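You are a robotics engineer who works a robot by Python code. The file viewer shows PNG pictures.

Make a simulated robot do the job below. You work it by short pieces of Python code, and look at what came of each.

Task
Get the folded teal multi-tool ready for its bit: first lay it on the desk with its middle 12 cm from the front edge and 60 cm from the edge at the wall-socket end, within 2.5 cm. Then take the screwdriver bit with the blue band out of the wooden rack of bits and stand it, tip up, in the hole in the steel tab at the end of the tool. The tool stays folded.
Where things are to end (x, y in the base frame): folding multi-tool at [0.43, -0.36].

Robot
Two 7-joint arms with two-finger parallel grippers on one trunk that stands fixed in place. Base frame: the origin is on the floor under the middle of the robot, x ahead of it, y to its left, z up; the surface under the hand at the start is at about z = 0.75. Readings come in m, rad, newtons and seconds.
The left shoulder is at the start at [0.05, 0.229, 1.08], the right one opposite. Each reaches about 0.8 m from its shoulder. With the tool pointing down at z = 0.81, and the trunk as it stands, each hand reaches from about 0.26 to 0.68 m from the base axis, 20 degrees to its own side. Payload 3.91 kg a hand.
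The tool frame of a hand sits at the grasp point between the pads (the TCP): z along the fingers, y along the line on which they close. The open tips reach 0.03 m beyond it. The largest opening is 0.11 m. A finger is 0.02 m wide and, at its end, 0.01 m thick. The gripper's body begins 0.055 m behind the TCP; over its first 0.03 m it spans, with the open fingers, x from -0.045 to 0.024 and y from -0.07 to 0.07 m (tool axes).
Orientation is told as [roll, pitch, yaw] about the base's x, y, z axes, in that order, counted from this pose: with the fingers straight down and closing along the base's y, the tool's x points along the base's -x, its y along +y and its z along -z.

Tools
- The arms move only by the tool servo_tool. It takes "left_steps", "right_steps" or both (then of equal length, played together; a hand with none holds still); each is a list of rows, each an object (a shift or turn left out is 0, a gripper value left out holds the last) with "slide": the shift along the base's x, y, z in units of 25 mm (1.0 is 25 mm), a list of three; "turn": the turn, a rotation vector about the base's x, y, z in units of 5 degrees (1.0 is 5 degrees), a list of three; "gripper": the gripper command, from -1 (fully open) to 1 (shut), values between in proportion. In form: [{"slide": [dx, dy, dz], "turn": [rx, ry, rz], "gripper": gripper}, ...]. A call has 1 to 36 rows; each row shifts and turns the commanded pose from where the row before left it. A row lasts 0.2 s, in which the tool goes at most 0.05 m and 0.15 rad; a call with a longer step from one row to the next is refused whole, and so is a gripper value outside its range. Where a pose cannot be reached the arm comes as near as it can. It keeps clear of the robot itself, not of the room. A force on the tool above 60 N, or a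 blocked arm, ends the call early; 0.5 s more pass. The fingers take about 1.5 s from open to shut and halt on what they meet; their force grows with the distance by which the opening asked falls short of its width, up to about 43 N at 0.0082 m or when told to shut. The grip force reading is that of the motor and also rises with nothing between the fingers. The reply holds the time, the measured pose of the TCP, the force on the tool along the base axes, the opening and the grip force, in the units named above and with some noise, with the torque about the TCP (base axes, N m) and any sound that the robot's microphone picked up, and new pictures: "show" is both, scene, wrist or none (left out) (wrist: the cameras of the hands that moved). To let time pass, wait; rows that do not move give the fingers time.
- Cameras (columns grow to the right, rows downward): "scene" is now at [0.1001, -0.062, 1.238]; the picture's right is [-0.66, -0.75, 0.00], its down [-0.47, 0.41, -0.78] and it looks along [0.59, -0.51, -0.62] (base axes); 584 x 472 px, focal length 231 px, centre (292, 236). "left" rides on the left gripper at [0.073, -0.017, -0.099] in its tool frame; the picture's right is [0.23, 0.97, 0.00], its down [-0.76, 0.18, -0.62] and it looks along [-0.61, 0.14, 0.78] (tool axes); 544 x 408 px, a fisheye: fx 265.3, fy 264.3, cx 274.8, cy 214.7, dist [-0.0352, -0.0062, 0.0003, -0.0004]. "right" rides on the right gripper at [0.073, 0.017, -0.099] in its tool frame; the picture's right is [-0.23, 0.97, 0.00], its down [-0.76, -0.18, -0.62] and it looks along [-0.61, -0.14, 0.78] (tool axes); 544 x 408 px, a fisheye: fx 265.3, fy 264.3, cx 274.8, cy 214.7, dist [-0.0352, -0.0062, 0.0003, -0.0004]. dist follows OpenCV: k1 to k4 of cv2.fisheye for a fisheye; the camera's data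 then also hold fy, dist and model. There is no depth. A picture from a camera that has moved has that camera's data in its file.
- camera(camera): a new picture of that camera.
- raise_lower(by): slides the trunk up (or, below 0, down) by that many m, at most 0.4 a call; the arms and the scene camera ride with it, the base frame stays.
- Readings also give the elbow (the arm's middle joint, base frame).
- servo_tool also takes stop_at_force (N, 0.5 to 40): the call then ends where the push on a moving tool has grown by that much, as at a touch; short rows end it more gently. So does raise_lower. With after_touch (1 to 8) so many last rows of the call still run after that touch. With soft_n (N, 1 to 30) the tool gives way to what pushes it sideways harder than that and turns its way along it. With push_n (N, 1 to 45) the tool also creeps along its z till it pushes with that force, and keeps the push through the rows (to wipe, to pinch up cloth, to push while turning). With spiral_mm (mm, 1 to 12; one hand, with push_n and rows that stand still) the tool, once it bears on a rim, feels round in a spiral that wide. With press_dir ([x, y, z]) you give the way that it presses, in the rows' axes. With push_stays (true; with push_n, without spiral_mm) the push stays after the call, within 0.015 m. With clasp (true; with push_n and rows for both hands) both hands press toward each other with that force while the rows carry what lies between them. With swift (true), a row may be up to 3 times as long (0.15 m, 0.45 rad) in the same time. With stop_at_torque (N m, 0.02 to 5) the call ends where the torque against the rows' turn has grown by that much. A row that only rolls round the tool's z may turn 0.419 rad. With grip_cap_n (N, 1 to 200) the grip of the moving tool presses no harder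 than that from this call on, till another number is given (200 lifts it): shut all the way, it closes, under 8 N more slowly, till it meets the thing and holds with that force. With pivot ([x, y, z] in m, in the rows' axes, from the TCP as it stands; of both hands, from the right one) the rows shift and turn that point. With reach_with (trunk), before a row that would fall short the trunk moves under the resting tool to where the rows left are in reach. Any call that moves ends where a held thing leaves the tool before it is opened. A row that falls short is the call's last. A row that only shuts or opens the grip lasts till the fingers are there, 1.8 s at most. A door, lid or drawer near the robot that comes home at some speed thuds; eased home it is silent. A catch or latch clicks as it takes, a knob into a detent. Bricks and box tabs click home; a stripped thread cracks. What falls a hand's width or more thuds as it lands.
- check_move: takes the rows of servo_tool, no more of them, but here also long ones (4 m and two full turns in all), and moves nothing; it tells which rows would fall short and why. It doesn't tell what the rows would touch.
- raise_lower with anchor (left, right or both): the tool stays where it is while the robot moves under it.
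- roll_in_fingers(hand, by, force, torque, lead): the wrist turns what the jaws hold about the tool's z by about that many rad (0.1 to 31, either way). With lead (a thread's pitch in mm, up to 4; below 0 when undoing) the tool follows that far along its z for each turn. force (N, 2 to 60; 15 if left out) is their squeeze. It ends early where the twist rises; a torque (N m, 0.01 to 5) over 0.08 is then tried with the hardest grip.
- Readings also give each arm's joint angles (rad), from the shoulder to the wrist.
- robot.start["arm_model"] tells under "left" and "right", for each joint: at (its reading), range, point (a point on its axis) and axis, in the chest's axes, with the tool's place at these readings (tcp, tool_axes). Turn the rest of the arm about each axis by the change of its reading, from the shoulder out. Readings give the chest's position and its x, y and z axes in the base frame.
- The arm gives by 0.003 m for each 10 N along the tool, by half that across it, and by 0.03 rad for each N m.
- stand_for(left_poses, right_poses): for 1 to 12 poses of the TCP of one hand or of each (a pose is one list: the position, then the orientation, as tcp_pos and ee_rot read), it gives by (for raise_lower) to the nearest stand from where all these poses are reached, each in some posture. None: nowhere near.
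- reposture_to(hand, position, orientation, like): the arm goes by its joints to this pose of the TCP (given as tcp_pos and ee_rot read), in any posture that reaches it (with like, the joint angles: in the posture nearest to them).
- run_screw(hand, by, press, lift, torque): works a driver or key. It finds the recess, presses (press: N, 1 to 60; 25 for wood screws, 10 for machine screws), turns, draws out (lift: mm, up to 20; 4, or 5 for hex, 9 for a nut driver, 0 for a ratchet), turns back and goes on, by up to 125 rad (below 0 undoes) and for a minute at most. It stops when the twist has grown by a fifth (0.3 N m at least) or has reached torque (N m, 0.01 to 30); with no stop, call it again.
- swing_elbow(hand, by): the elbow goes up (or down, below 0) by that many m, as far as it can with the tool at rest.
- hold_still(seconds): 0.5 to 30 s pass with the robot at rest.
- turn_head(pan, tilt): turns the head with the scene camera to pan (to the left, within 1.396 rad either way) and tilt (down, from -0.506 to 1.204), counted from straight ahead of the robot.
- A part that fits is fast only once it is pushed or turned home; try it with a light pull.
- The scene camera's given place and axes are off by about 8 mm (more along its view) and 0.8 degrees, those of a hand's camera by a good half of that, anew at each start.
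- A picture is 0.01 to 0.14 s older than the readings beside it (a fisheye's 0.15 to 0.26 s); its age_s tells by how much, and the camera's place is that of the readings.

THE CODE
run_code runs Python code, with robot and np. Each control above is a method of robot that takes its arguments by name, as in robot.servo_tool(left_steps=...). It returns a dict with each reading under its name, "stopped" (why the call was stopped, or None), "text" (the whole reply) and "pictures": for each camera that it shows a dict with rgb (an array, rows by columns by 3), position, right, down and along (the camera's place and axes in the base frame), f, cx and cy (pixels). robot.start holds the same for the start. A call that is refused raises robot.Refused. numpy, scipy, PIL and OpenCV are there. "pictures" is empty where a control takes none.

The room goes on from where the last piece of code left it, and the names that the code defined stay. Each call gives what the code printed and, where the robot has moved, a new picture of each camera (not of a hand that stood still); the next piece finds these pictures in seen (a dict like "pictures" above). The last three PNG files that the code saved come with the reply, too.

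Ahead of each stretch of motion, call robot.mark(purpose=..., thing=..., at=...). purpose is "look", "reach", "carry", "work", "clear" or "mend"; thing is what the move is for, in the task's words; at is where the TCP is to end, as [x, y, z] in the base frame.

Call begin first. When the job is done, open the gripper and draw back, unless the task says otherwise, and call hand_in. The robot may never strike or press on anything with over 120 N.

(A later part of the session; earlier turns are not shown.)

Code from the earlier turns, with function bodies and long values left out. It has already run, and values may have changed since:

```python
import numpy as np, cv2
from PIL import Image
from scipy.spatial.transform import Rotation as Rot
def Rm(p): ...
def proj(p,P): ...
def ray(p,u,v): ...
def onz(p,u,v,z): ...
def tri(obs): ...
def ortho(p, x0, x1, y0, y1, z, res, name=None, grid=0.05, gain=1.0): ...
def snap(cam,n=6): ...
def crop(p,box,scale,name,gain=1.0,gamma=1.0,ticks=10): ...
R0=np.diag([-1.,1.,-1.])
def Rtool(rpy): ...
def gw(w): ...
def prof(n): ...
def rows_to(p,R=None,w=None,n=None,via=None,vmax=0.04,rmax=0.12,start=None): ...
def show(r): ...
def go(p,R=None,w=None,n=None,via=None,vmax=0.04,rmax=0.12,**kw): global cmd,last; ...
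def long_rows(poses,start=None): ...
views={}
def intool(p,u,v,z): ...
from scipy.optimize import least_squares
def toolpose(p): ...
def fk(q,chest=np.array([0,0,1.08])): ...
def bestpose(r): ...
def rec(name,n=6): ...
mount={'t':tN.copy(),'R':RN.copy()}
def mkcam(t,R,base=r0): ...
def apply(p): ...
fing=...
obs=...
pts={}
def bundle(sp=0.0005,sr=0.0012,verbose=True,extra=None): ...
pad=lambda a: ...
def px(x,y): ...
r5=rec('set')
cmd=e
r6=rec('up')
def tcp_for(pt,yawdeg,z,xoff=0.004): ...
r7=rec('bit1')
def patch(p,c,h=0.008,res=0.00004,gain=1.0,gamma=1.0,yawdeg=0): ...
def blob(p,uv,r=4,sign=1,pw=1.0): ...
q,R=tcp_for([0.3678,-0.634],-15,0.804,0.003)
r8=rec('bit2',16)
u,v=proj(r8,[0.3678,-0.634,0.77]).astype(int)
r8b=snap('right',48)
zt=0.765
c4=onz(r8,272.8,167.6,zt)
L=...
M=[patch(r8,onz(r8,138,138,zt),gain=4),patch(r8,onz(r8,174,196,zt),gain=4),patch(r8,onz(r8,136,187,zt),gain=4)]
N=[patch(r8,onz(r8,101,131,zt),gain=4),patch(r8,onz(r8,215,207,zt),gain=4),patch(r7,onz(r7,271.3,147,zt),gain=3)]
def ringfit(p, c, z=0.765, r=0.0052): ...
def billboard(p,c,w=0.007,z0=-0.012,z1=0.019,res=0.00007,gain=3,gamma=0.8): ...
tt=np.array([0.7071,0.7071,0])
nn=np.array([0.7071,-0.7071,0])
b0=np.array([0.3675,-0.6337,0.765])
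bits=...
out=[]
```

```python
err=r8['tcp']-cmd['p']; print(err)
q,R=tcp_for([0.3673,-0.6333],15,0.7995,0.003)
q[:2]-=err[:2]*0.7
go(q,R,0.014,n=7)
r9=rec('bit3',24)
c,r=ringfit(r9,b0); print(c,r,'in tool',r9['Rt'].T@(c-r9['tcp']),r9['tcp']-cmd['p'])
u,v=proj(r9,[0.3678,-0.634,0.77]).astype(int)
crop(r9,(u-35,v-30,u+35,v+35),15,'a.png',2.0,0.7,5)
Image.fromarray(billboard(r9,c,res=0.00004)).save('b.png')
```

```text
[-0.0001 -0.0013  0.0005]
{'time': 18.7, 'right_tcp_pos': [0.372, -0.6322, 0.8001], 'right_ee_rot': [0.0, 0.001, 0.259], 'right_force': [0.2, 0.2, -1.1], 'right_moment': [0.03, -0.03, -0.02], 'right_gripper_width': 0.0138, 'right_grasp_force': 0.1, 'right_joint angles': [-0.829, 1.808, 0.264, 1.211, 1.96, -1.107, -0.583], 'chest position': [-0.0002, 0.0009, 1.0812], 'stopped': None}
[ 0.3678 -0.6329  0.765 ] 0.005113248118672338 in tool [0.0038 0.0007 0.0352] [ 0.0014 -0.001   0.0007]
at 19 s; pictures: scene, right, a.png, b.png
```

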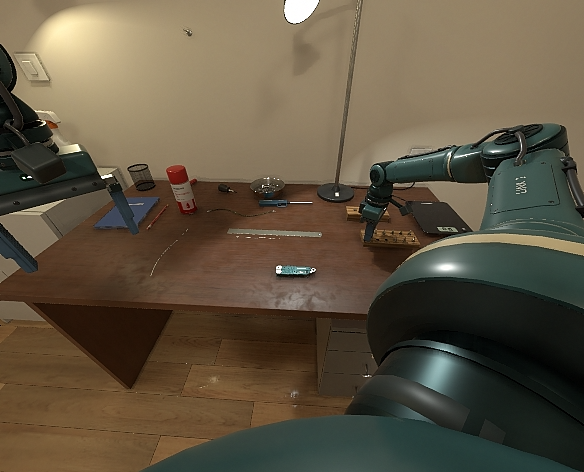

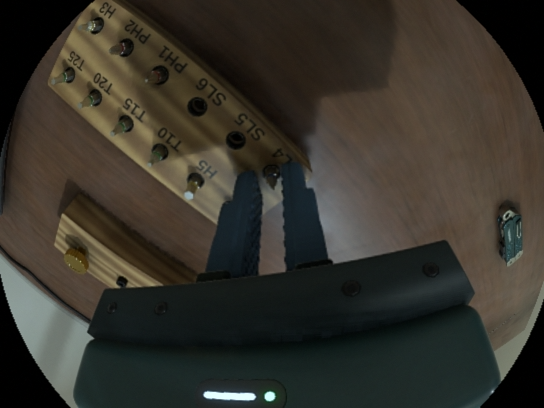

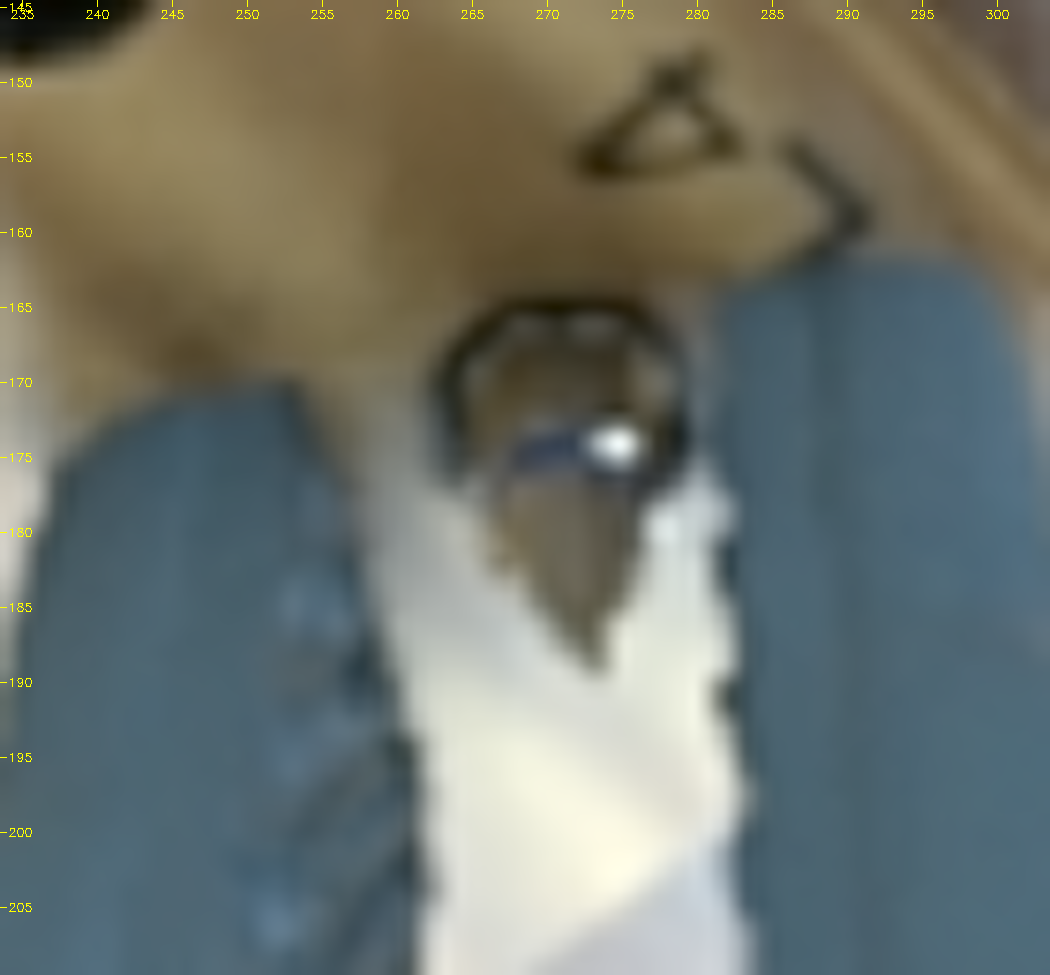

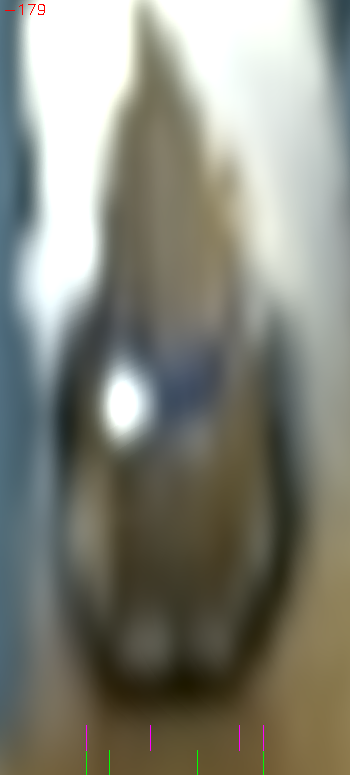

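```python
bits.update({'SL5':b0-0.0283*tt,'SL6':b0-2*0.0283*tt})
for k in ['SL4','SL5','SL6','PH1','PH2','T10','T15']:
    o=obs.setdefault(k,{})
    for v in ['bit1','bit2','bit3']:
        c,r=ringfit(views[v],bits[k]); 
        if r>0.0052: o[v]=tuple(proj(views[v],c))
        print(k,v,c[:2],round(r*1000,2),end=' | ')
    print()
obs['SL4']['bit3']=(270.9,172.2)
fing+=[(0.014,-1,1,252.9,169.7),(0.014,1,1,280.8,163.5),(0.018,-1,1,250.3,170.3),(0.018,1,1,284.3,162.8)]
s=bundle()
print([intool(r9,*a,0.03) if False else None for a in []])
def intool(u,v,z):
    c=mkcam(mount['t'],mount['R']); return onz(c,u,v,z)
print(intool(252.9,169.7,0.03),intool(280.8,163.5,0.03))
print('bit in tool',r9['Rt2'].T@(pts['SL4']-r9['tcp2']))
```

```text
SL4 bit1 [ 0.3678 -0.6339] 5.34 | SL4 bit2 [ 0.3673 -0.6333] 5.44 | SL4 bit3 [ 0.3678 -0.6329] 5.11 | 
SL5 bit1 [ 0.3478 -0.6539] 5.42 | SL5 bit2 [ 0.3472 -0.6537] 5.52 | SL5 bit3 [ 0.3481 -0.6528] 5.37 | 
SL6 bit1 [ 0.3279 -0.6741] 5.47 | SL6 bit2 [ 0.3271 -0.6738] 5.46 | SL6 bit3 [ 0.3281 -0.673 ] 5.5 | 
PH1 bit1 [ 0.308 -0.694] 5.46 | PH1 bit2 [ 0.3071 -0.694 ] 5.46 | PH1 bit3 [ 0.3081 -0.6933] 5.53 | 
PH2 bit1 [ 0.2879 -0.7141] 5.5 | PH2 bit2 [ 0.2872 -0.7141] 5.46 | PH2 bit3 [ 0.288  -0.7133] 5.48 | 
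T10 bit1 [ 0.3537 -0.6997] 5.37 | T10 bit2 [ 0.3531 -0.6998] 5.45 | T10 bit3 [ 0.3541 -0.6989] 5.45 | 
T15 bit1 [ 0.3337 -0.7197] 5.4 | T15 bit2 [ 0.333  -0.7201] 5.53 | T15 bit3 [ 0.334  -0.7191] 5.48 | 
cost 26.325508315243624 mount [ 0.0021  0.0019  0.0004 -0.0034  0.0061 -0.0056  0.0099  0.03    0.0008] sd [0.0005 0.0004 0.0009 0.0021 0.0023 0.0017 0.0001 0.0007 0.0002]
('f', 0.11, -1, 1, array([-0.8, -0.3]))
('f', 0.11, -1, -1, array([0.1, 0.7]))
('f', 0.11, 1, -1, array([-0.1, -0.9]))
('f', 0.065, -1, 1, array([ 0.2, -0.7]))
('f', 0.065, 1, 1, array([-0.9,  0.1]))
bit1 [-0.0003  0.001  -0.0001  0.0009 -0.     -0.0011]
bit2 [ 0.0005  0.      0.     -0.     -0.0001  0.0001]
bit3 [-0.0003 -0.0005 -0.     -0.0001  0.0001  0.0001]
carry [ 0.0002 -0.0001  0.0003 -0.0003 -0.0002  0.0002]
grip [-0.0003 -0.0001 -0.0003  0.      0.0002 -0.0001]
hover [ 0.0004 -0.0001  0.0001 -0.0001 -0.0002 -0.0005]
low [ 0.0004 -0.0004  0.0003 -0.0002 -0.      0.0011]
set [-0.0001 -0.0002  0.      0.0001 -0.0001  0.0001]
start [-0.0001 -0.0001 -0.     -0.0001  0.0002 -0.0002]
up [-0.0004  0.0005 -0.0004 -0.      0.0003  0.0003]
tab [ 0.4035 -0.5473  0.7598] [0.0006 0.0003 0.0016]
piv1 [ 0.4633 -0.4667  0.7626] [0.0007 0.0006 0.0013]
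piv2 [ 0.4745 -0.4783  0.7632] [0.0008 0.0006 0.0014]
ruler [ 0.507  -0.5479  0.7481] [0.0007 0.0004 0.0012]
screw [ 0.4138 -0.5398  0.7638] [0.0008 0.0004 0.0022]
rackBL [ 0.4183 -0.6593  0.7637] [0.0009 0.0015 0.0023]
rackFL [ 0.3686 -0.609   0.7654] [0.0005 0.0003 0.0013]
SL5 [ 0.3476 -0.6532  0.7659] [0.0006 0.0005 0.0015]
SL6 [ 0.3278 -0.6731  0.7661] [0.0005 0.0006 0.0016]
H5tip [ 0.3728 -0.6784  0.7831] [0.0011 0.0008 0.0021]
H4tip [ 0.3941 -0.6602  0.7793] [0.0007 0.0012 0.0018]
tab2 [ 0.3959 -0.4058  0.7611] [0.0005 0.0004 0.0014]
screw2 [ 0.406  -0.3974  0.7636] [0.0006 0.0005 0.0014]
piv1b [ 0.4539 -0.3242  0.7644] [0.0012 0.0012 0.0017]
piv2b [ 0.4665 -0.335   0.7638] [0.0012 0.001  0.0017]
SL4 [ 0.3681 -0.6334  0.7647] [0.0005 0.0003 0.0012]
PH1 [ 0.308  -0.693   0.7662] [0.0005 0.0009 0.0018]
PH2 [ 0.2882 -0.7128  0.7662] [0.0005 0.0011 0.002 ]
T10 [ 0.3532 -0.6984  0.7667] [0.0008 0.0009 0.0018]
T15 [ 0.3333 -0.7179  0.7671] [0.0007 0.0012 0.0019]
[]
[ 0.0099 -0.008   0.03  ] [0.0102 0.0077 0.03  ]
bit in tool [0.0032 0.0005 0.0354]
at 19 s; pictures: none, as the robot has not moved
```

```python
def steps(ds): return [{'slide':(np.array(d,float)/0.025).tolist()} for d in ds]
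dy=cmd['R']@[0,0.0006,0]
ds=[dy*0.5+[0,0,-0.0012],dy*0.5+[0,0,-0.0012]]+[[0,0,-0.0006]]*9+[[0,0,0.0005]]
last=robot.servo_tool(right_steps=steps(ds),stop_at_force=2.5,after_touch=1); show(last)
cmd['p']=cmd['p']+dy
r10=rec('bit4',16); print(r10['tcp'])
for k in ['SL5','SL6','PH1','T10']:
    c,r=ringfit(r10,pts[k],z=0.7655); print(k,c-pts[k])
u,v=proj(r10,[0.3678,-0.634,0.77]).astype(int)
crop(r10,(u-35,v-30,u+35,v+35),15,'a.png',2.0,0.7,5)
```

```text
{'time': 20.3, 'right_tcp_pos': [0.3715, -0.6313, 0.7976], 'right_ee_rot': [0.0, 0.001, 0.259], 'right_force': [0.5, 0.1, -0.5], 'right_moment': [0.01, -0.01, 0.0], 'right_gripper_width': 0.0138, 'right_grasp_force': 0.0, 'right_joint angles': [-0.838, 1.808, 0.264, 1.213, 1.963, -1.098, -0.581], 'chest position': [-0.0002, 0.0009, 1.0812], 'stopped': None}
[ 0.3711 -0.6318  0.7974]
SL5 [ 0.      0.0008 -0.0004]
SL6 [-0.0001  0.0007 -0.0006]
PH1 [-0.0001  0.0007 -0.0007]
T10 [ 0.0003  0.0004 -0.0012]
at 20 s; pictures: scene, a.png
```

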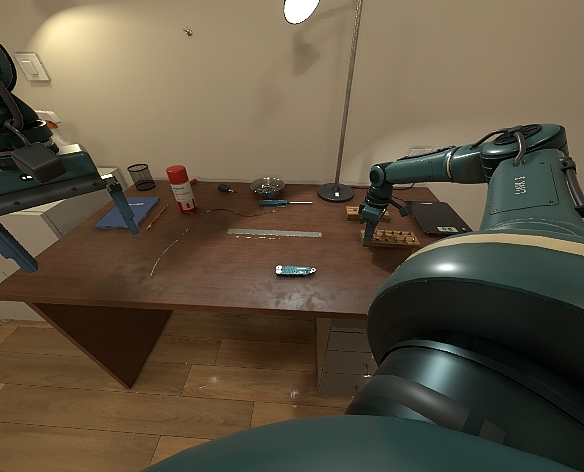

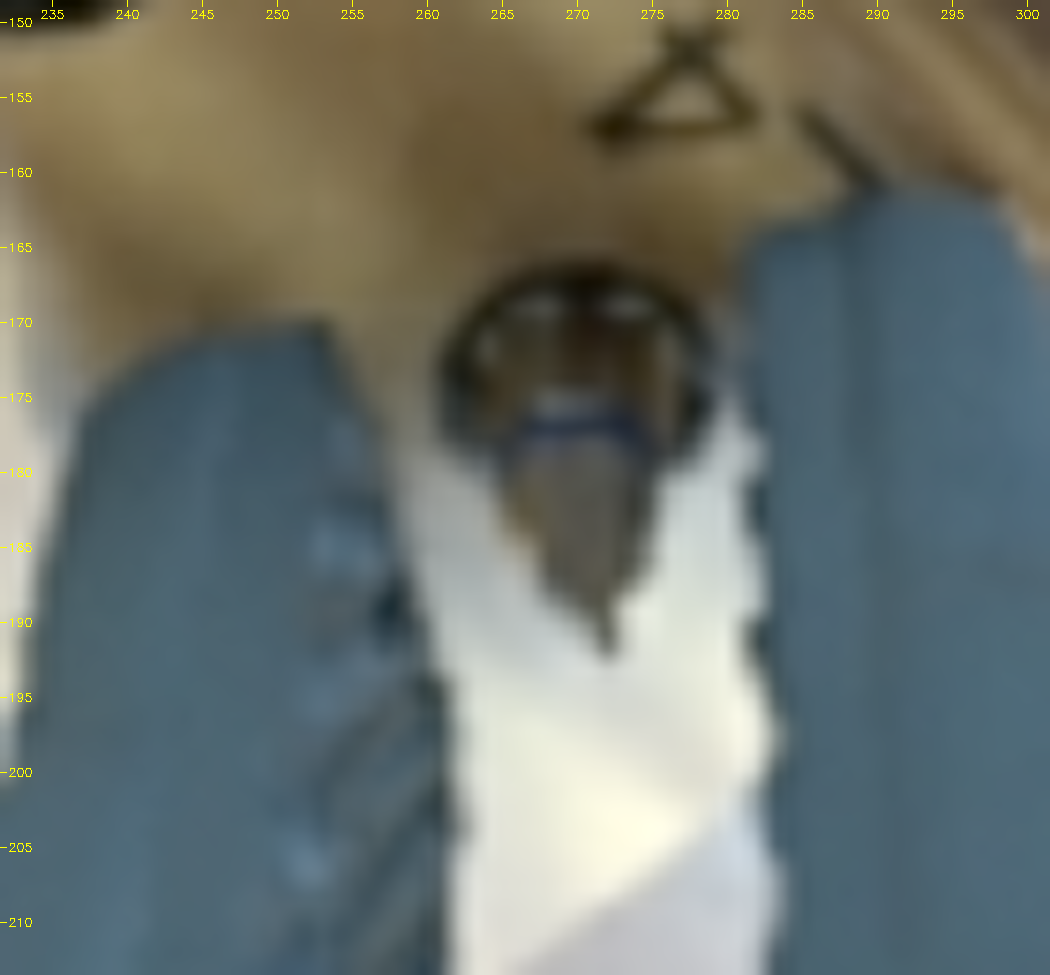

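```python
print(last['text'])
c=intool(269.9,174.6,0.032); print(c)
```

```text
time: 20.3
left_tcp_pos: [0.4807, -0.0054, 1.0494]
left_ee_rot: [0.0, -0.001, 0.003]
left_force: [0.9, 0.4, 0.3]
left_moment: [-0.01, -0.01, 0.0]
left_gripper_width: 0.1103
left_grasp_force: 0.1
left_joint angles: [1.845, 0.145, -1.445, 1.265, -1.356, 1.806, -1.977]
left_elbow: [0.346, 0.2533, 1.1671]
right_tcp_pos: [0.3715, -0.6313, 0.7976]
right_ee_rot: [0.0, 0.001, 0.259]
right_force: [0.5, 0.1, -0.5]
right_moment: [0.01, -0.01, 0.0]
right_gripper_width: 0.0138
right_grasp_force: 0.0
right_joint angles: [-0.838, 1.808, 0.264, 1.213, 1.963, -1.098, -0.581]
right_elbow: [0.1212, -0.5287, 1.1209]
right joints allow a turn about the tool's z of: [4.014, -2.443]
a touch in row 4; it went on from row 12
trunk travel left (down, up): [-0.3, 0.203]
chest position: [-0.0002, 0.0009, 1.0812]
chest axes: [[1.0, 0.0, 0.0], [0.0, 1.0, 0.0], [0.0, 0.0, 1.0]]
head pan, tilt: [-0.719, 0.675]
[0.0036 0.0001 0.032 ]
at 20 s; pictures: none, as the robot has not moved
```

```python
cmd['p'][2]=0.7969
last=robot.servo_tool(right_steps=[{'gripper':1.0},{},{}],grip_cap_n=30); cmd['g']=1.0; show(last)
r11=rec('bitgrip',16); print(r11['tcp'])
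crop(r11,(235,145,305,210),15,'a.png',2.2,0.7,5)
```

```text
{'time': 21.5, 'right_tcp_pos': [0.3712, -0.6306, 0.7971], 'right_ee_rot': [0.0, 0.001, 0.259], 'right_force': [-0.5, 0.5, 0.3], 'right_moment': [0.01, -0.01, 0.04], 'right_gripper_width': 0.0052, 'right_grasp_force': 25.5, 'right_joint angles': [-0.831, 1.806, 0.262, 1.22, 1.957, -1.1, -0.576], 'chest position': [-0.0002, 0.0009, 1.0812], 'stopped': None}
[ 0.371  -0.6307  0.7974]
at 22 s; pictures: scene, right, a.png
```

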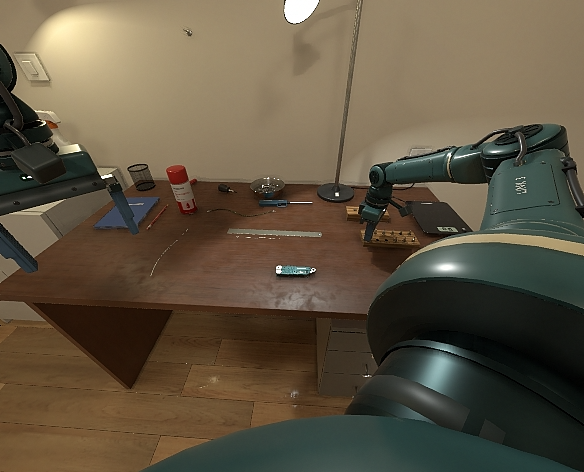

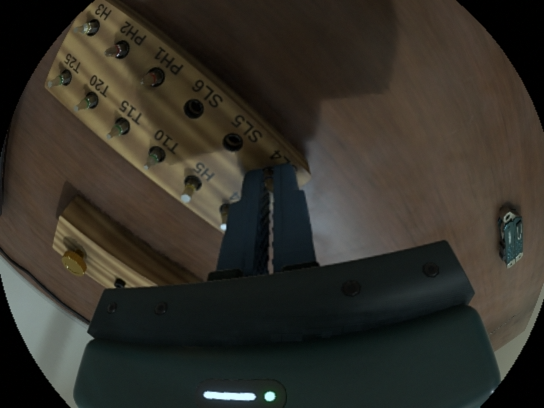

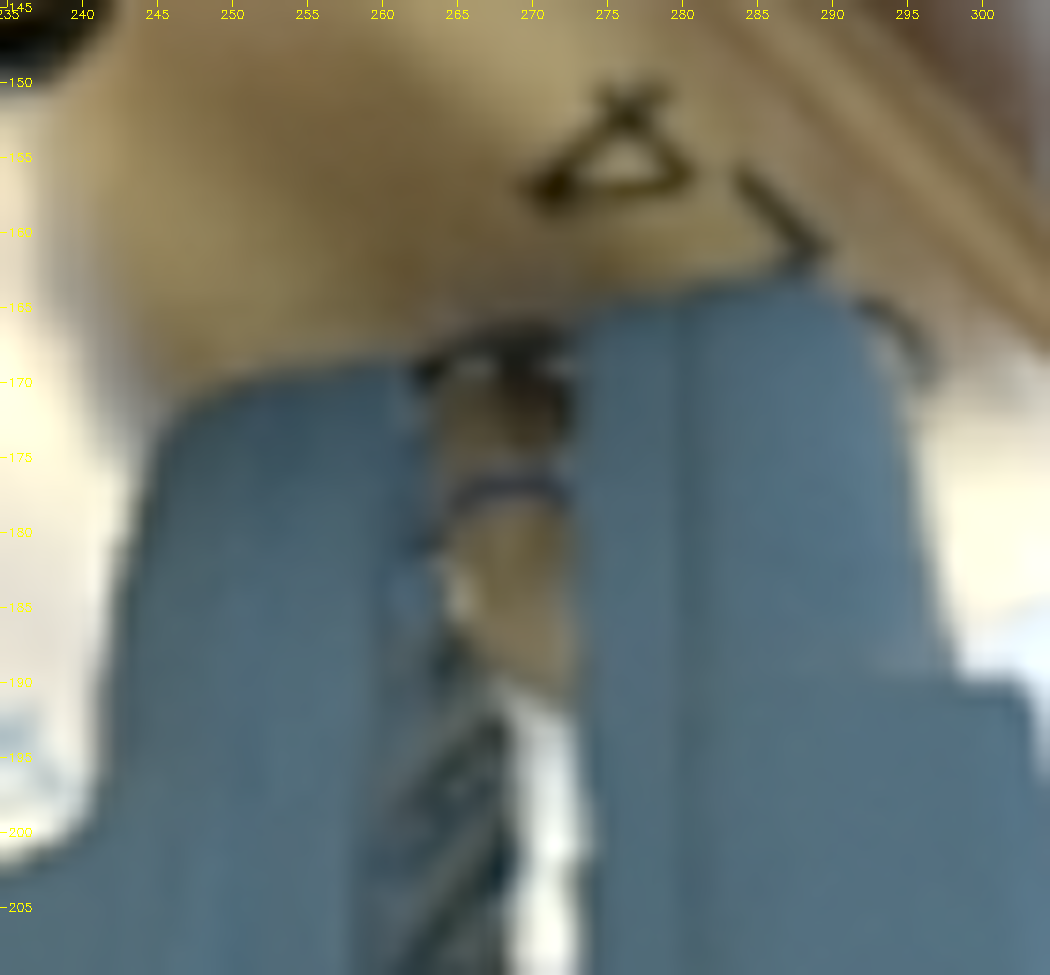

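```python
robot.mark(purpose='carry',thing='screwdriver bit with the blue band',at=[0.3994,-0.4047,0.795])
go(cmd['p']+[0,0,0.028],None,None,n=7)
r12=rec('bitup',24); print(r12['tcp'])
crop(r12,(235,125,305,200),14,'a.png',2.0,0.7,5)
for k in ['SL4','SL5','SL6','PH1','T10']:
    c,r=ringfit(r12,pts[k],z=0.7655); print(k,c-pts[k],r)
```

```text
{'time': 23.3, 'right_tcp_pos': [0.3703, -0.6316, 0.8257], 'right_ee_rot': [0.0, 0.001, 0.259], 'right_force': [-0.1, 0.0, 0.3], 'right_moment': [-0.01, -0.02, 0.01], 'right_gripper_width': 0.0055, 'right_grasp_force': 25.6, 'right_joint angles': [-0.679, 1.772, 0.229, 1.248, 1.883, -1.199, -0.55], 'chest position': [-0.0002, 0.0009, 1.0812], 'stopped': None}
[ 0.3703 -0.6313  0.8255]
SL4 [-0.0008  0.0008  0.0008] 0.005367271181344981
SL5 [-0.0003  0.0005 -0.0004] 0.005346505969795855
SL6 [-0.0001  0.0003 -0.0006] 0.005412159693227167
PH1 [-0.0001  0.0001 -0.0007] 0.005454685028709002
T10 [ 0.0003  0.     -0.0012] 0.005364066174283181
at 23 s; pictures: scene, right, a.png
```

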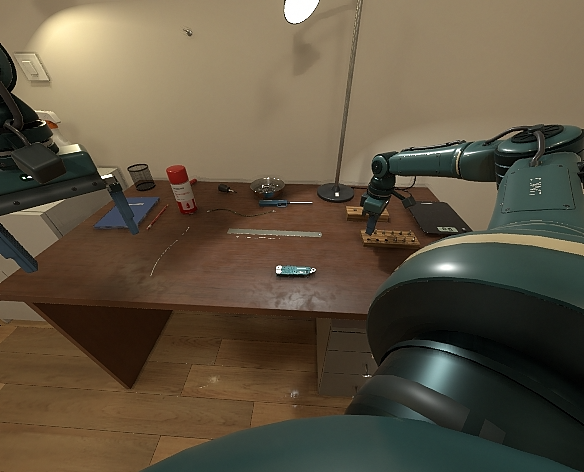

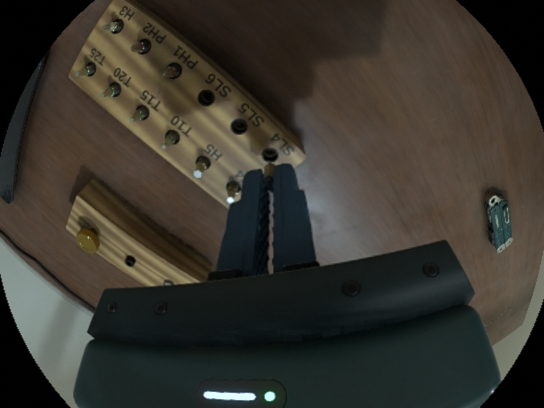

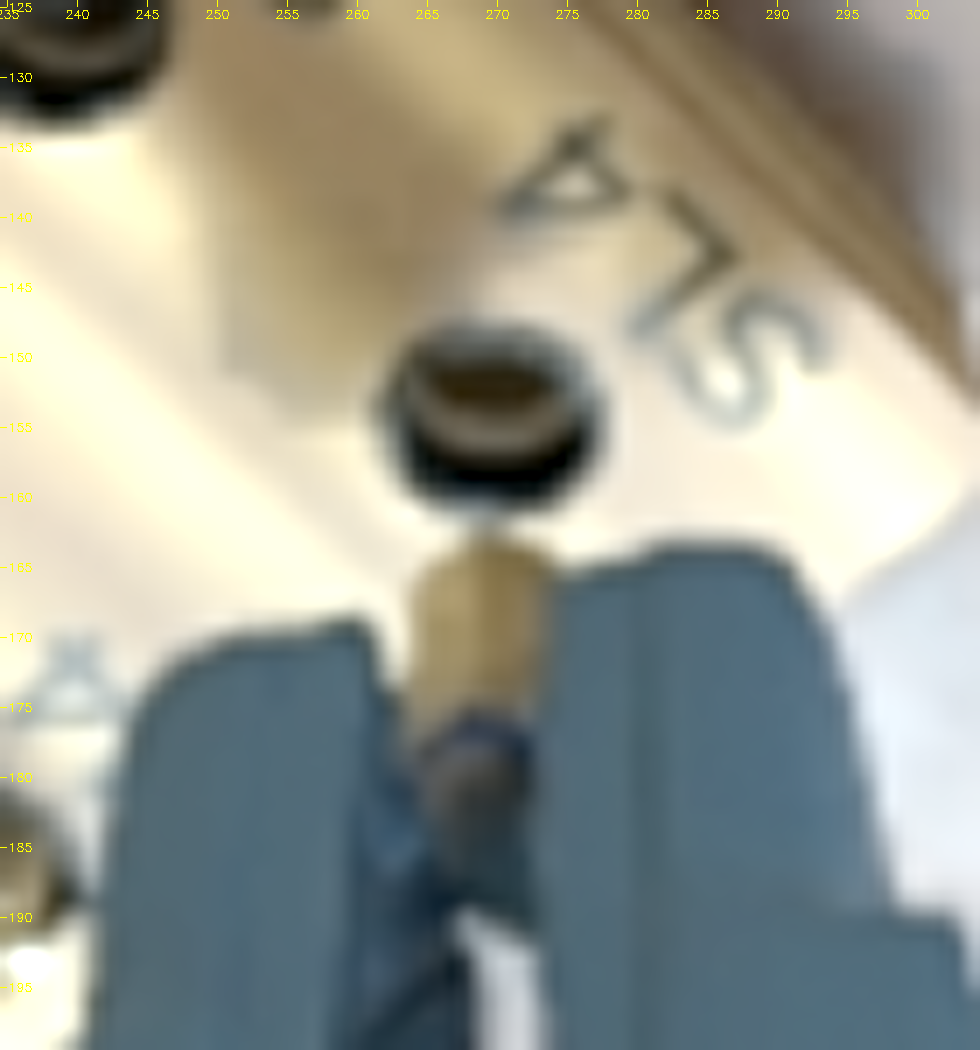

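```python
camT=mkcam(mount['t'],mount['R'])
# ring centre in the tool frame at the moment of gripping, from its neighbours
cs={k:ringfit(r11,pts[k],z=0.7662)[0] for k in ['SL5','SL6','PH1','PH2']}
c4=cs['SL5']+(cs['SL5']-cs['PH2'])/3; print(c4,r11['Rt'].T@(c4-r11['tcp']))
for z in (0.038,0.039,0.040,0.041,0.042): print(z,intool(268,163.2,z),intool(274,164,z),intool(263.8,166.5,z))
for z in (0.013,0.015,0.017): print('tip',z,intool(269.5,189.5,z))
def hexpts(c,R_=0.003666,a0=0): return np.array([[c[0]+R_*np.cos(a),c[1]+R_*np.sin(a),c[2]] for a in np.radians(a0+60*np.arange(7))])
def draw(a,box,scale,uv,col):
    q=((np.asarray(uv)-box[:2]+0.5)*scale*16).astype(np.int32); cv2.polylines(a,[q],False,col,1,cv2.LINE_AA,4)
box=np.array([252,150,288,198]); a=crop(r12,tuple(box),20,None,1.6,0.8,5); b=a.copy()
for z,col in ((0.040,(255,0,0)),(0.026,(0,255,0))): draw(a,box,20,proj(camT,hexpts([0.0036,0,z])),col)
Image.fromarray(np.hstack([a,b])).save('a.png')
```

```text
[ 0.367  -0.632   0.7662] [ 0.0041 -0.0003  0.0312]
0.038 [ 0.008  -0.0001  0.038 ] [0.0067 0.0031 0.038 ] [ 0.0064 -0.003   0.038 ]
0.039 [ 0.0075 -0.0002  0.039 ] [0.0062 0.003  0.039 ] [ 0.0059 -0.0031  0.039 ]
0.04 [ 0.007  -0.0004  0.04  ] [0.0057 0.0029 0.04  ] [ 0.0054 -0.0033  0.04  ]
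0.041 [ 0.0065 -0.0005  0.041 ] [0.0052 0.0028 0.041 ] [ 0.0049 -0.0035  0.041 ]
0.042 [ 0.006  -0.0007  0.042 ] [0.0047 0.0027 0.042 ] [ 0.0044 -0.0036  0.042 ]
tip 0.013 [0.0057 0.0006 0.013 ]
tip 0.015 [0.0044 0.0003 0.015 ]
tip 0.017 [ 0.0032 -0.      0.017 ]
at 23 s; pictures: a.png
```

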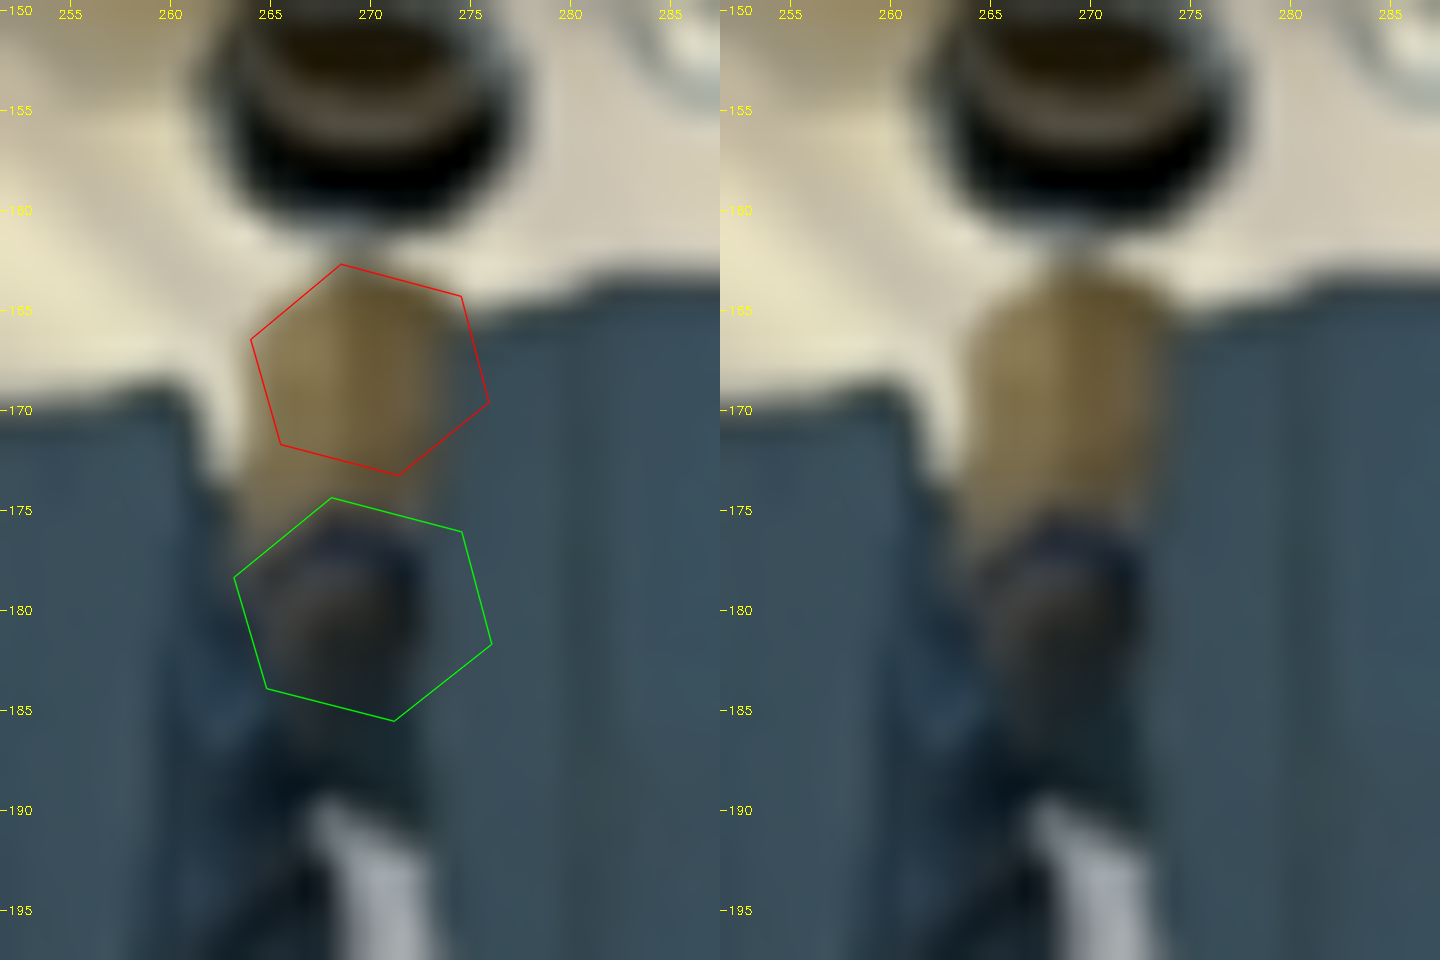

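```python
bitT=np.array([0.0036,-0.0002,0.040])
R=Rtool([0,0,np.radians(17.1)])
q=np.array([0.3959,-0.4058,0.761+0.016])-R@bitT; print(q)
go(q,R,None,n=11,via=[[0.385,-0.52,0.85],[q[0],q[1],0.84]])
r13=rec('tab1',24); print(r13['tcp'],r13['tcp']-cmd['p'])
box=np.array([245,135,300,195]); a=crop(r13,tuple(box),16,None,1.5,0.8,5); b=a.copy()
draw(a,box,16,proj(camT,hexpts(bitT)),(255,0,0)); draw(a,box,16,proj(r13,hexpts(pts['tab2'],0.00385,17)),(0,255,0))
Image.fromarray(np.hstack([a[:,:800],b[:,:800]])).save('a.png')
```

```text
[ 0.3993 -0.4046  0.817 ]
{'time': 26.0, 'right_tcp_pos': [0.4, -0.4052, 0.8166], 'right_ee_rot': [0.002, 0.0, 0.292], 'right_force': [0.2, -0.4, 0.0], 'right_moment': [0.0, 0.01, 0.02], 'right_gripper_width': 0.0055, 'right_grasp_force': 25.5, 'right_joint angles': [-0.789, 2.035, 0.318, 1.852, 1.778, -0.995, 0.182], 'chest position': [-0.0002, 0.0009, 1.0812], 'stopped': None}
[ 0.4    -0.405   0.8173] [ 0.0007 -0.0005  0.0003]
at 26 s; pictures: scene, right, a.png
```

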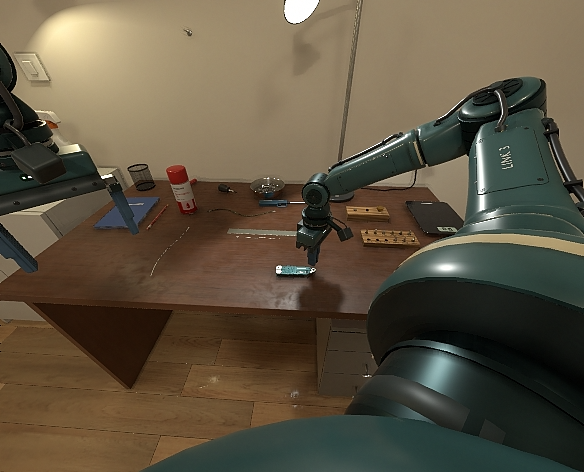

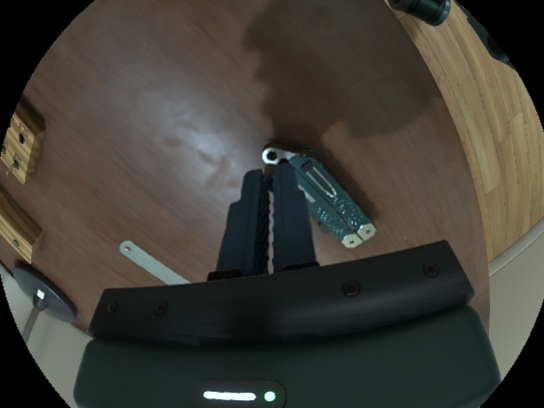

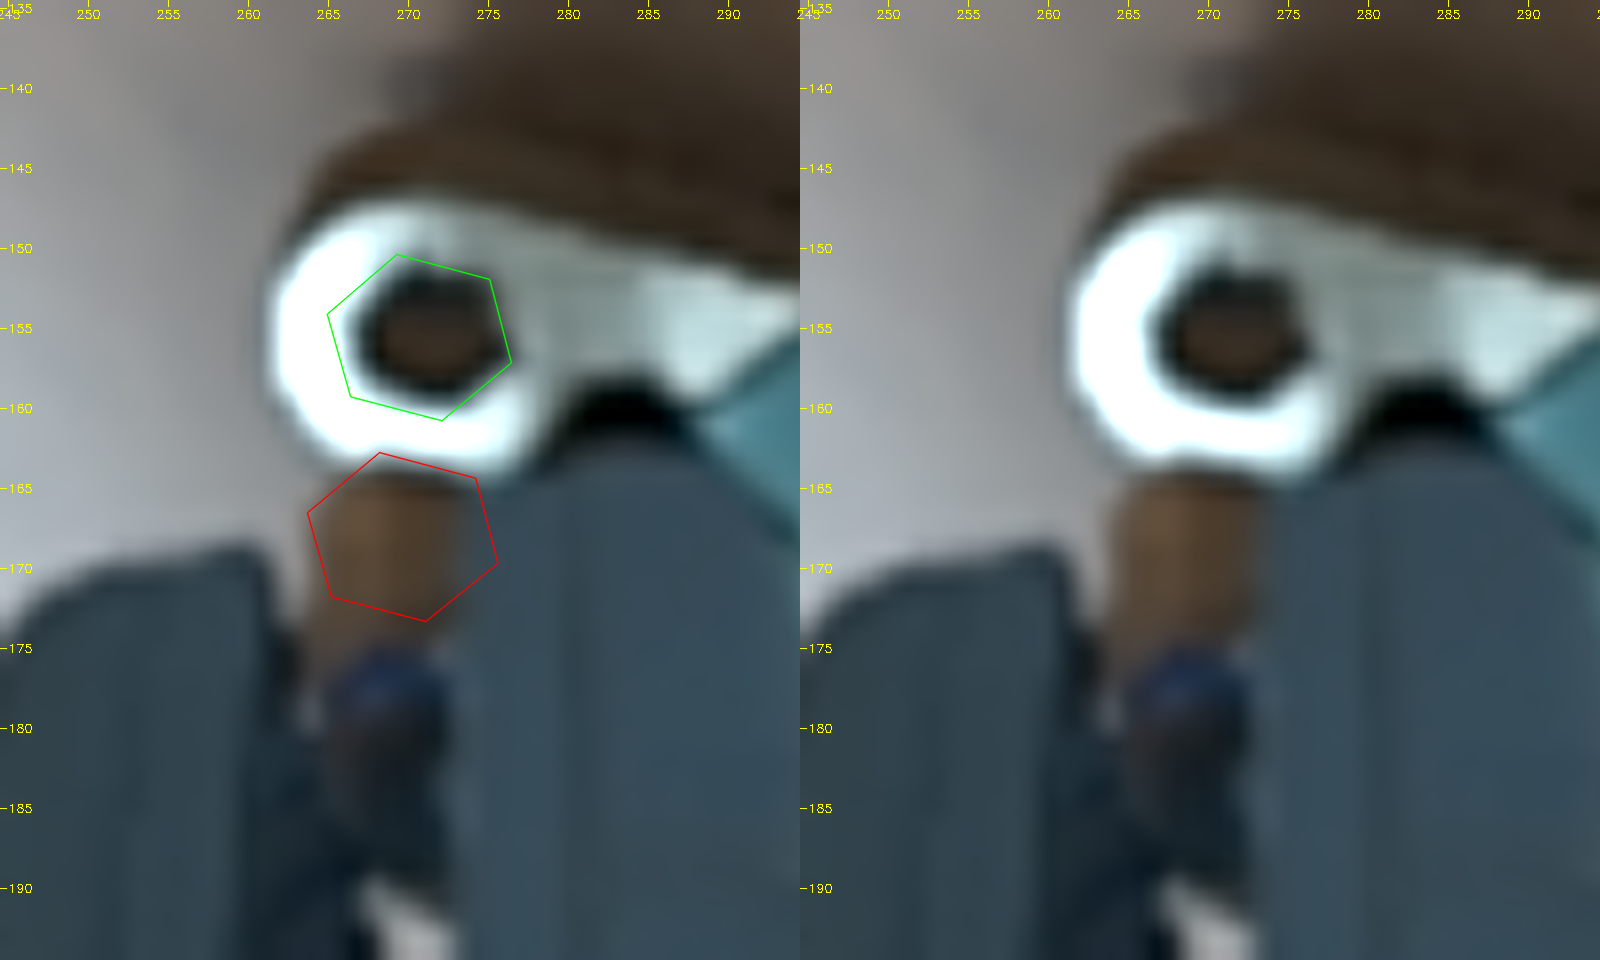

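```python
crop(r13,(335,215,385,255),14,'a.png',1.2,0.9,5)
obs['tab2']['tab1']=(271.1,155.4)
obs['piv1b']['tab1']=blob(r13,(366.5,230.5),3.5,-1); obs['piv2b']['tab1']=blob(r13,(351,240.5),3.5,-1)
obs['ruler']['tab1']=blob(r13,(127.5,247.5),3,-1)
for k in ['piv1b','piv2b','ruler']: print(k,obs[k]['tab1'],proj(r13,pts[k]))
for k in ['SL4','SL5','SL6','PH1','PH2','T10','T15']:
    c,r=ringfit(r12,pts[k],z=0.766); obs[k]['bitup']=tuple(proj(r12,c))
def same(X,V,t,R):
    # the tool lies on the same desk before and after; the rack's top is level
    zs=np.array([X[k][2] for k in ['SL4','SL5','SL6','PH1','PH2','T10','T15']])
    return np.r_[[(X[a][2]-X[b][2])/0.0002 for a,b in [('tab','tab2'),('screw','screw2'),('piv1','piv1b'),('piv2','piv2b'),('piv1','piv2')]],(zs-zs.mean())/0.0002,(zs.mean()-0.7668)/0.0007]
s=bundle(extra=same)
print('hole in tool',r13['Rt2'].T@(pts['tab2']-r13['tcp2']))
```

```text
piv1b (367.59, 231.26) [367.7603 231.4595]
piv2b (351.52, 241.72) [351.3798 241.8746]
ruler (127.78, 247.81) [127.4485 247.5558]
cost 31.744214511696466 mount [ 0.0021  0.0021 -0.0002 -0.0027  0.007  -0.0046  0.0099  0.0296  0.0008] sd [0.0004 0.0003 0.0007 0.0018 0.0021 0.0016 0.0001 0.0006 0.0002]
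('f', 0.11, -1, 1, array([-0.7, -0.3]))
('f', 0.11, -1, -1, array([0.2, 0.7]))
('f', 0.11, 1, -1, array([-0.1, -1. ]))
('f', 0.065, -1, 1, array([ 0.2, -0.7]))
('f', 0.065, 1, 1, array([-0.9,  0.1]))
bit1 [-0.0003  0.0012 -0.0001  0.0005  0.0001 -0.0008]
bit2 [ 0.0005  0.     -0.0002  0.0001 -0.0001  0.0002]
bit3 [-0.0003 -0.0004  0.     -0.0001  0.0001  0.0002]
bitup [ 0.0002 -0.0003  0.0002 -0.     -0.0001 -0.0005]
carry [ 0.0002 -0.      0.0003 -0.0003 -0.0002  0.0002]
grip [-0.0003 -0.0001 -0.0003  0.      0.0002 -0.0001]
hover [ 0.0002 -0.0001  0.0002 -0.0002 -0.0001 -0.0006]
low [ 0.0002 -0.0004  0.0006 -0.0002  0.      0.0009]
set [-0.0001 -0.0002 -0.0001  0.     -0.0001  0.0002]
start [ 0.0001 -0.0001 -0.0001  0.     -0.0001 -0.0001]
tab1 [-0.0001 -0.0001  0.0001  0.0001  0.0001 -0.0002]
up [-0.0003  0.0005 -0.0004 -0.      0.0003  0.0003]
tab [ 0.403  -0.5473  0.7611] [0.0004 0.0003 0.001 ]
piv1 [ 0.4627 -0.4671  0.7639] [0.0006 0.0005 0.001 ]
piv2 [ 0.4743 -0.4785  0.7639] [0.0006 0.0004 0.001 ]
ruler [ 0.5068 -0.548   0.7487] [0.0007 0.0004 0.0009]
screw [ 0.4137 -0.5398  0.7639] [0.0005 0.0003 0.0011]
rackBL [ 0.4179 -0.6593  0.7646] [0.0009 0.0014 0.0022]
rackFL [ 0.3683 -0.6089  0.7663] [0.0004 0.0003 0.0009]
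SL5 [ 0.3474 -0.653   0.7664] [0.0004 0.0003 0.0006]
SL6 [ 0.3277 -0.673   0.7664] [0.0004 0.0004 0.0006]
H5tip [ 0.3724 -0.6782  0.7841] [0.001  0.0007 0.0018]
H4tip [ 0.3936 -0.6601  0.7802] [0.0006 0.0012 0.0016]
tab2 [ 0.396  -0.4057  0.7611] [0.0005 0.0003 0.0009]
screw2 [ 0.406  -0.3973  0.7639] [0.0005 0.0004 0.001 ]
piv1b [ 0.4544 -0.3237  0.7639] [0.0007 0.0006 0.001 ]
piv2b [ 0.4666 -0.3349  0.7639] [0.0007 0.0006 0.001 ]
SL4 [ 0.3675 -0.6331  0.7663] [0.0004 0.0003 0.0006]
PH1 [ 0.3078 -0.693   0.7664] [0.0004 0.0005 0.0006]
PH2 [ 0.288  -0.7129  0.7664] [0.0005 0.0006 0.0006]
T10 [ 0.3533 -0.6986  0.7664] [0.0005 0.0005 0.0006]
T15 [ 0.3335 -0.7186  0.7664] [0.0005 0.0006 0.0006]
hole in tool [0.0039 0.0005 0.0563]
at 26 s; pictures: a.png
```

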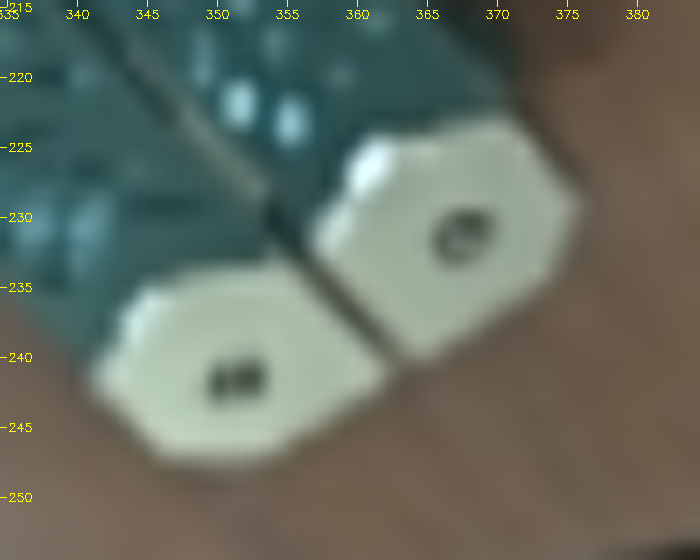

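```python
def seam(p,c0,ang,s0,s1,z=0.7639):
    g=p['rgbf'].mean(2).astype(np.float32); a=np.radians(ang); t=np.array([np.cos(a),np.sin(a),0]); n=np.array([-t[1],t[0],0])
    ss=np.arange(s0,s1,0.001); dd=np.arange(-0.002,0.002,0.00005)
    uv=proj(p,np.array([c0[0],c0[1],z])+ss[:,None,None]*t+dd[None,:,None]*n).astype(np.float32)
    I=cv2.remap(g,uv[...,0],uv[...,1],cv2.INTER_CUBIC); e=dd[I.argmin(1)]
    so=least_squares(lambda x:(x[0]+x[1]*ss-e)*1000,[0,0],loss='cauchy',f_scale=0.15).x
    return ang+np.degrees(so[1]),so[0],np.median(np.abs(so[0]+so[1]*ss-e))
mid=(pts['piv1b']+pts['piv2b'])/2
print(seam(r6,mid,47.5,-0.085,0.003),seam(r5,mid,47.5,-0.085,0.0),seam(r13,mid,47.5,-0.065,0.003))
print('hand yaw',np.degrees(Rot.from_matrix(r13['Rt2']@R0.T).as_euler('xyz')))
pixB=proj(camT,bitT); camT=mkcam(mount['t'],mount['R'])
cs={k:ringfit(r11,pts[k],z=0.7664)[0] for k in ['SL5','SL6','PH1','PH2']}
c4=cs['SL5']+(cs['SL5']-cs['PH2'])/3; print('ring at grip',r11['Rt'].T@(c4-r11['tcp']), intool(269.9,174.6,0.031), pixB,[intool(*pixB,z) for z in (0.039,0.040)])
```

```text
(np.float64(46.45324708680789), np.float64(4.251545548754643e-06), np.float64(0.00014567180743394972)) (np.float64(46.308331383580494), np.float64(-9.741903347579046e-05), np.float64(0.00012072262608217501)) (np.float64(46.065523945761676), np.float64(-8.710924528269487e-05), np.float64(0.00011313577828082308))
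hand yaw [ 0.1085  0.055  16.7018]
ring at grip [ 0.004  -0.0003  0.031 ] [0.004  0.0002 0.031 ] [269.6589 168.0905] [array([ 0.0039, -0.0001,  0.039 ]), array([ 0.0034, -0.0002,  0.04  ])]
at 26 s; pictures: none, as the robot has not moved
```

```python
bitT=np.array([0.0039,-0.0001,0.039])
go(cmd['p']+cmd['R']@[0,0.0006,0]+[0,0,-0.0143],None,None,n=5)
r14=rec('tab2',24); print(r14['tcp'],r14['tcp']-cmd['p'])
def track(p):
    o={}
    for k,r in (('piv1b',3.8),('piv2b',3.8),('ruler',3)):
        o[k]=blob(p,tuple(proj(p,pts[k])),r,-1)
    return o
o=track(r14)
for k in o: print(k,o[k],proj(r14,pts[k]),onz(r14,*o[k],pts[k][2])-pts[k])
def circ(c,r): return np.array([[c[0]+r*np.cos(a),c[1]+r*np.sin(a),c[2]] for a in np.linspace(0,2*np.pi,40)])
def overlay(p,hole,name,gain=1.3):
    box=np.array([250,145,295,195]); a=crop(p,tuple(box),17,None,gain,0.8,5); b=a.copy()
    draw(a,box,17,proj(camT,hexpts(bitT)),(255,0,0)); draw(a,box,17,proj(p,hexpts(hole,0.00383,17)),(0,200,0)); draw(a,box,17,proj(p,circ(hole,0.0063)),(0,200,0))
    Image.fromarray(np.hstack([a,b])).save(name)
overlay(r14,pts['tab2'],'a.png')
print('hole in tool',r14['Rt'].T@(pts['tab2']-r14['tcp']))
```

```text
{'time': 27.2, 'right_tcp_pos': [0.3993, -0.4045, 0.8053], 'right_ee_rot': [0.002, 0.002, 0.292], 'right_force': [-0.5, 0.4, -1.4], 'right_moment': [0.02, -0.02, 0.0], 'right_gripper_width': 0.0055, 'right_grasp_force': 25.7, 'right_joint angles': [-0.834, 2.046, 0.321, 1.841, 1.768, -0.958, 0.187], 'chest position': [-0.0001, 0.0009, 1.0812], 'stopped': None}
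[ 0.3995 -0.4049  0.8051] [ 0.0004 -0.0009  0.0024]
piv1b (370.73, 241.52) [371.4783 242.2671] [-0.0008 -0.0009  0.    ]
piv2b (353.52, 252.02) [354.3129 252.9141] [-0.001 -0.001  0.   ]
ruler (123.42, 255.89) [123.3521 256.3816] [-0.0008  0.0004  0.    ]
hole in tool [0.0035 0.0002 0.044 ]
at 27 s; pictures: scene, right, a.png
```

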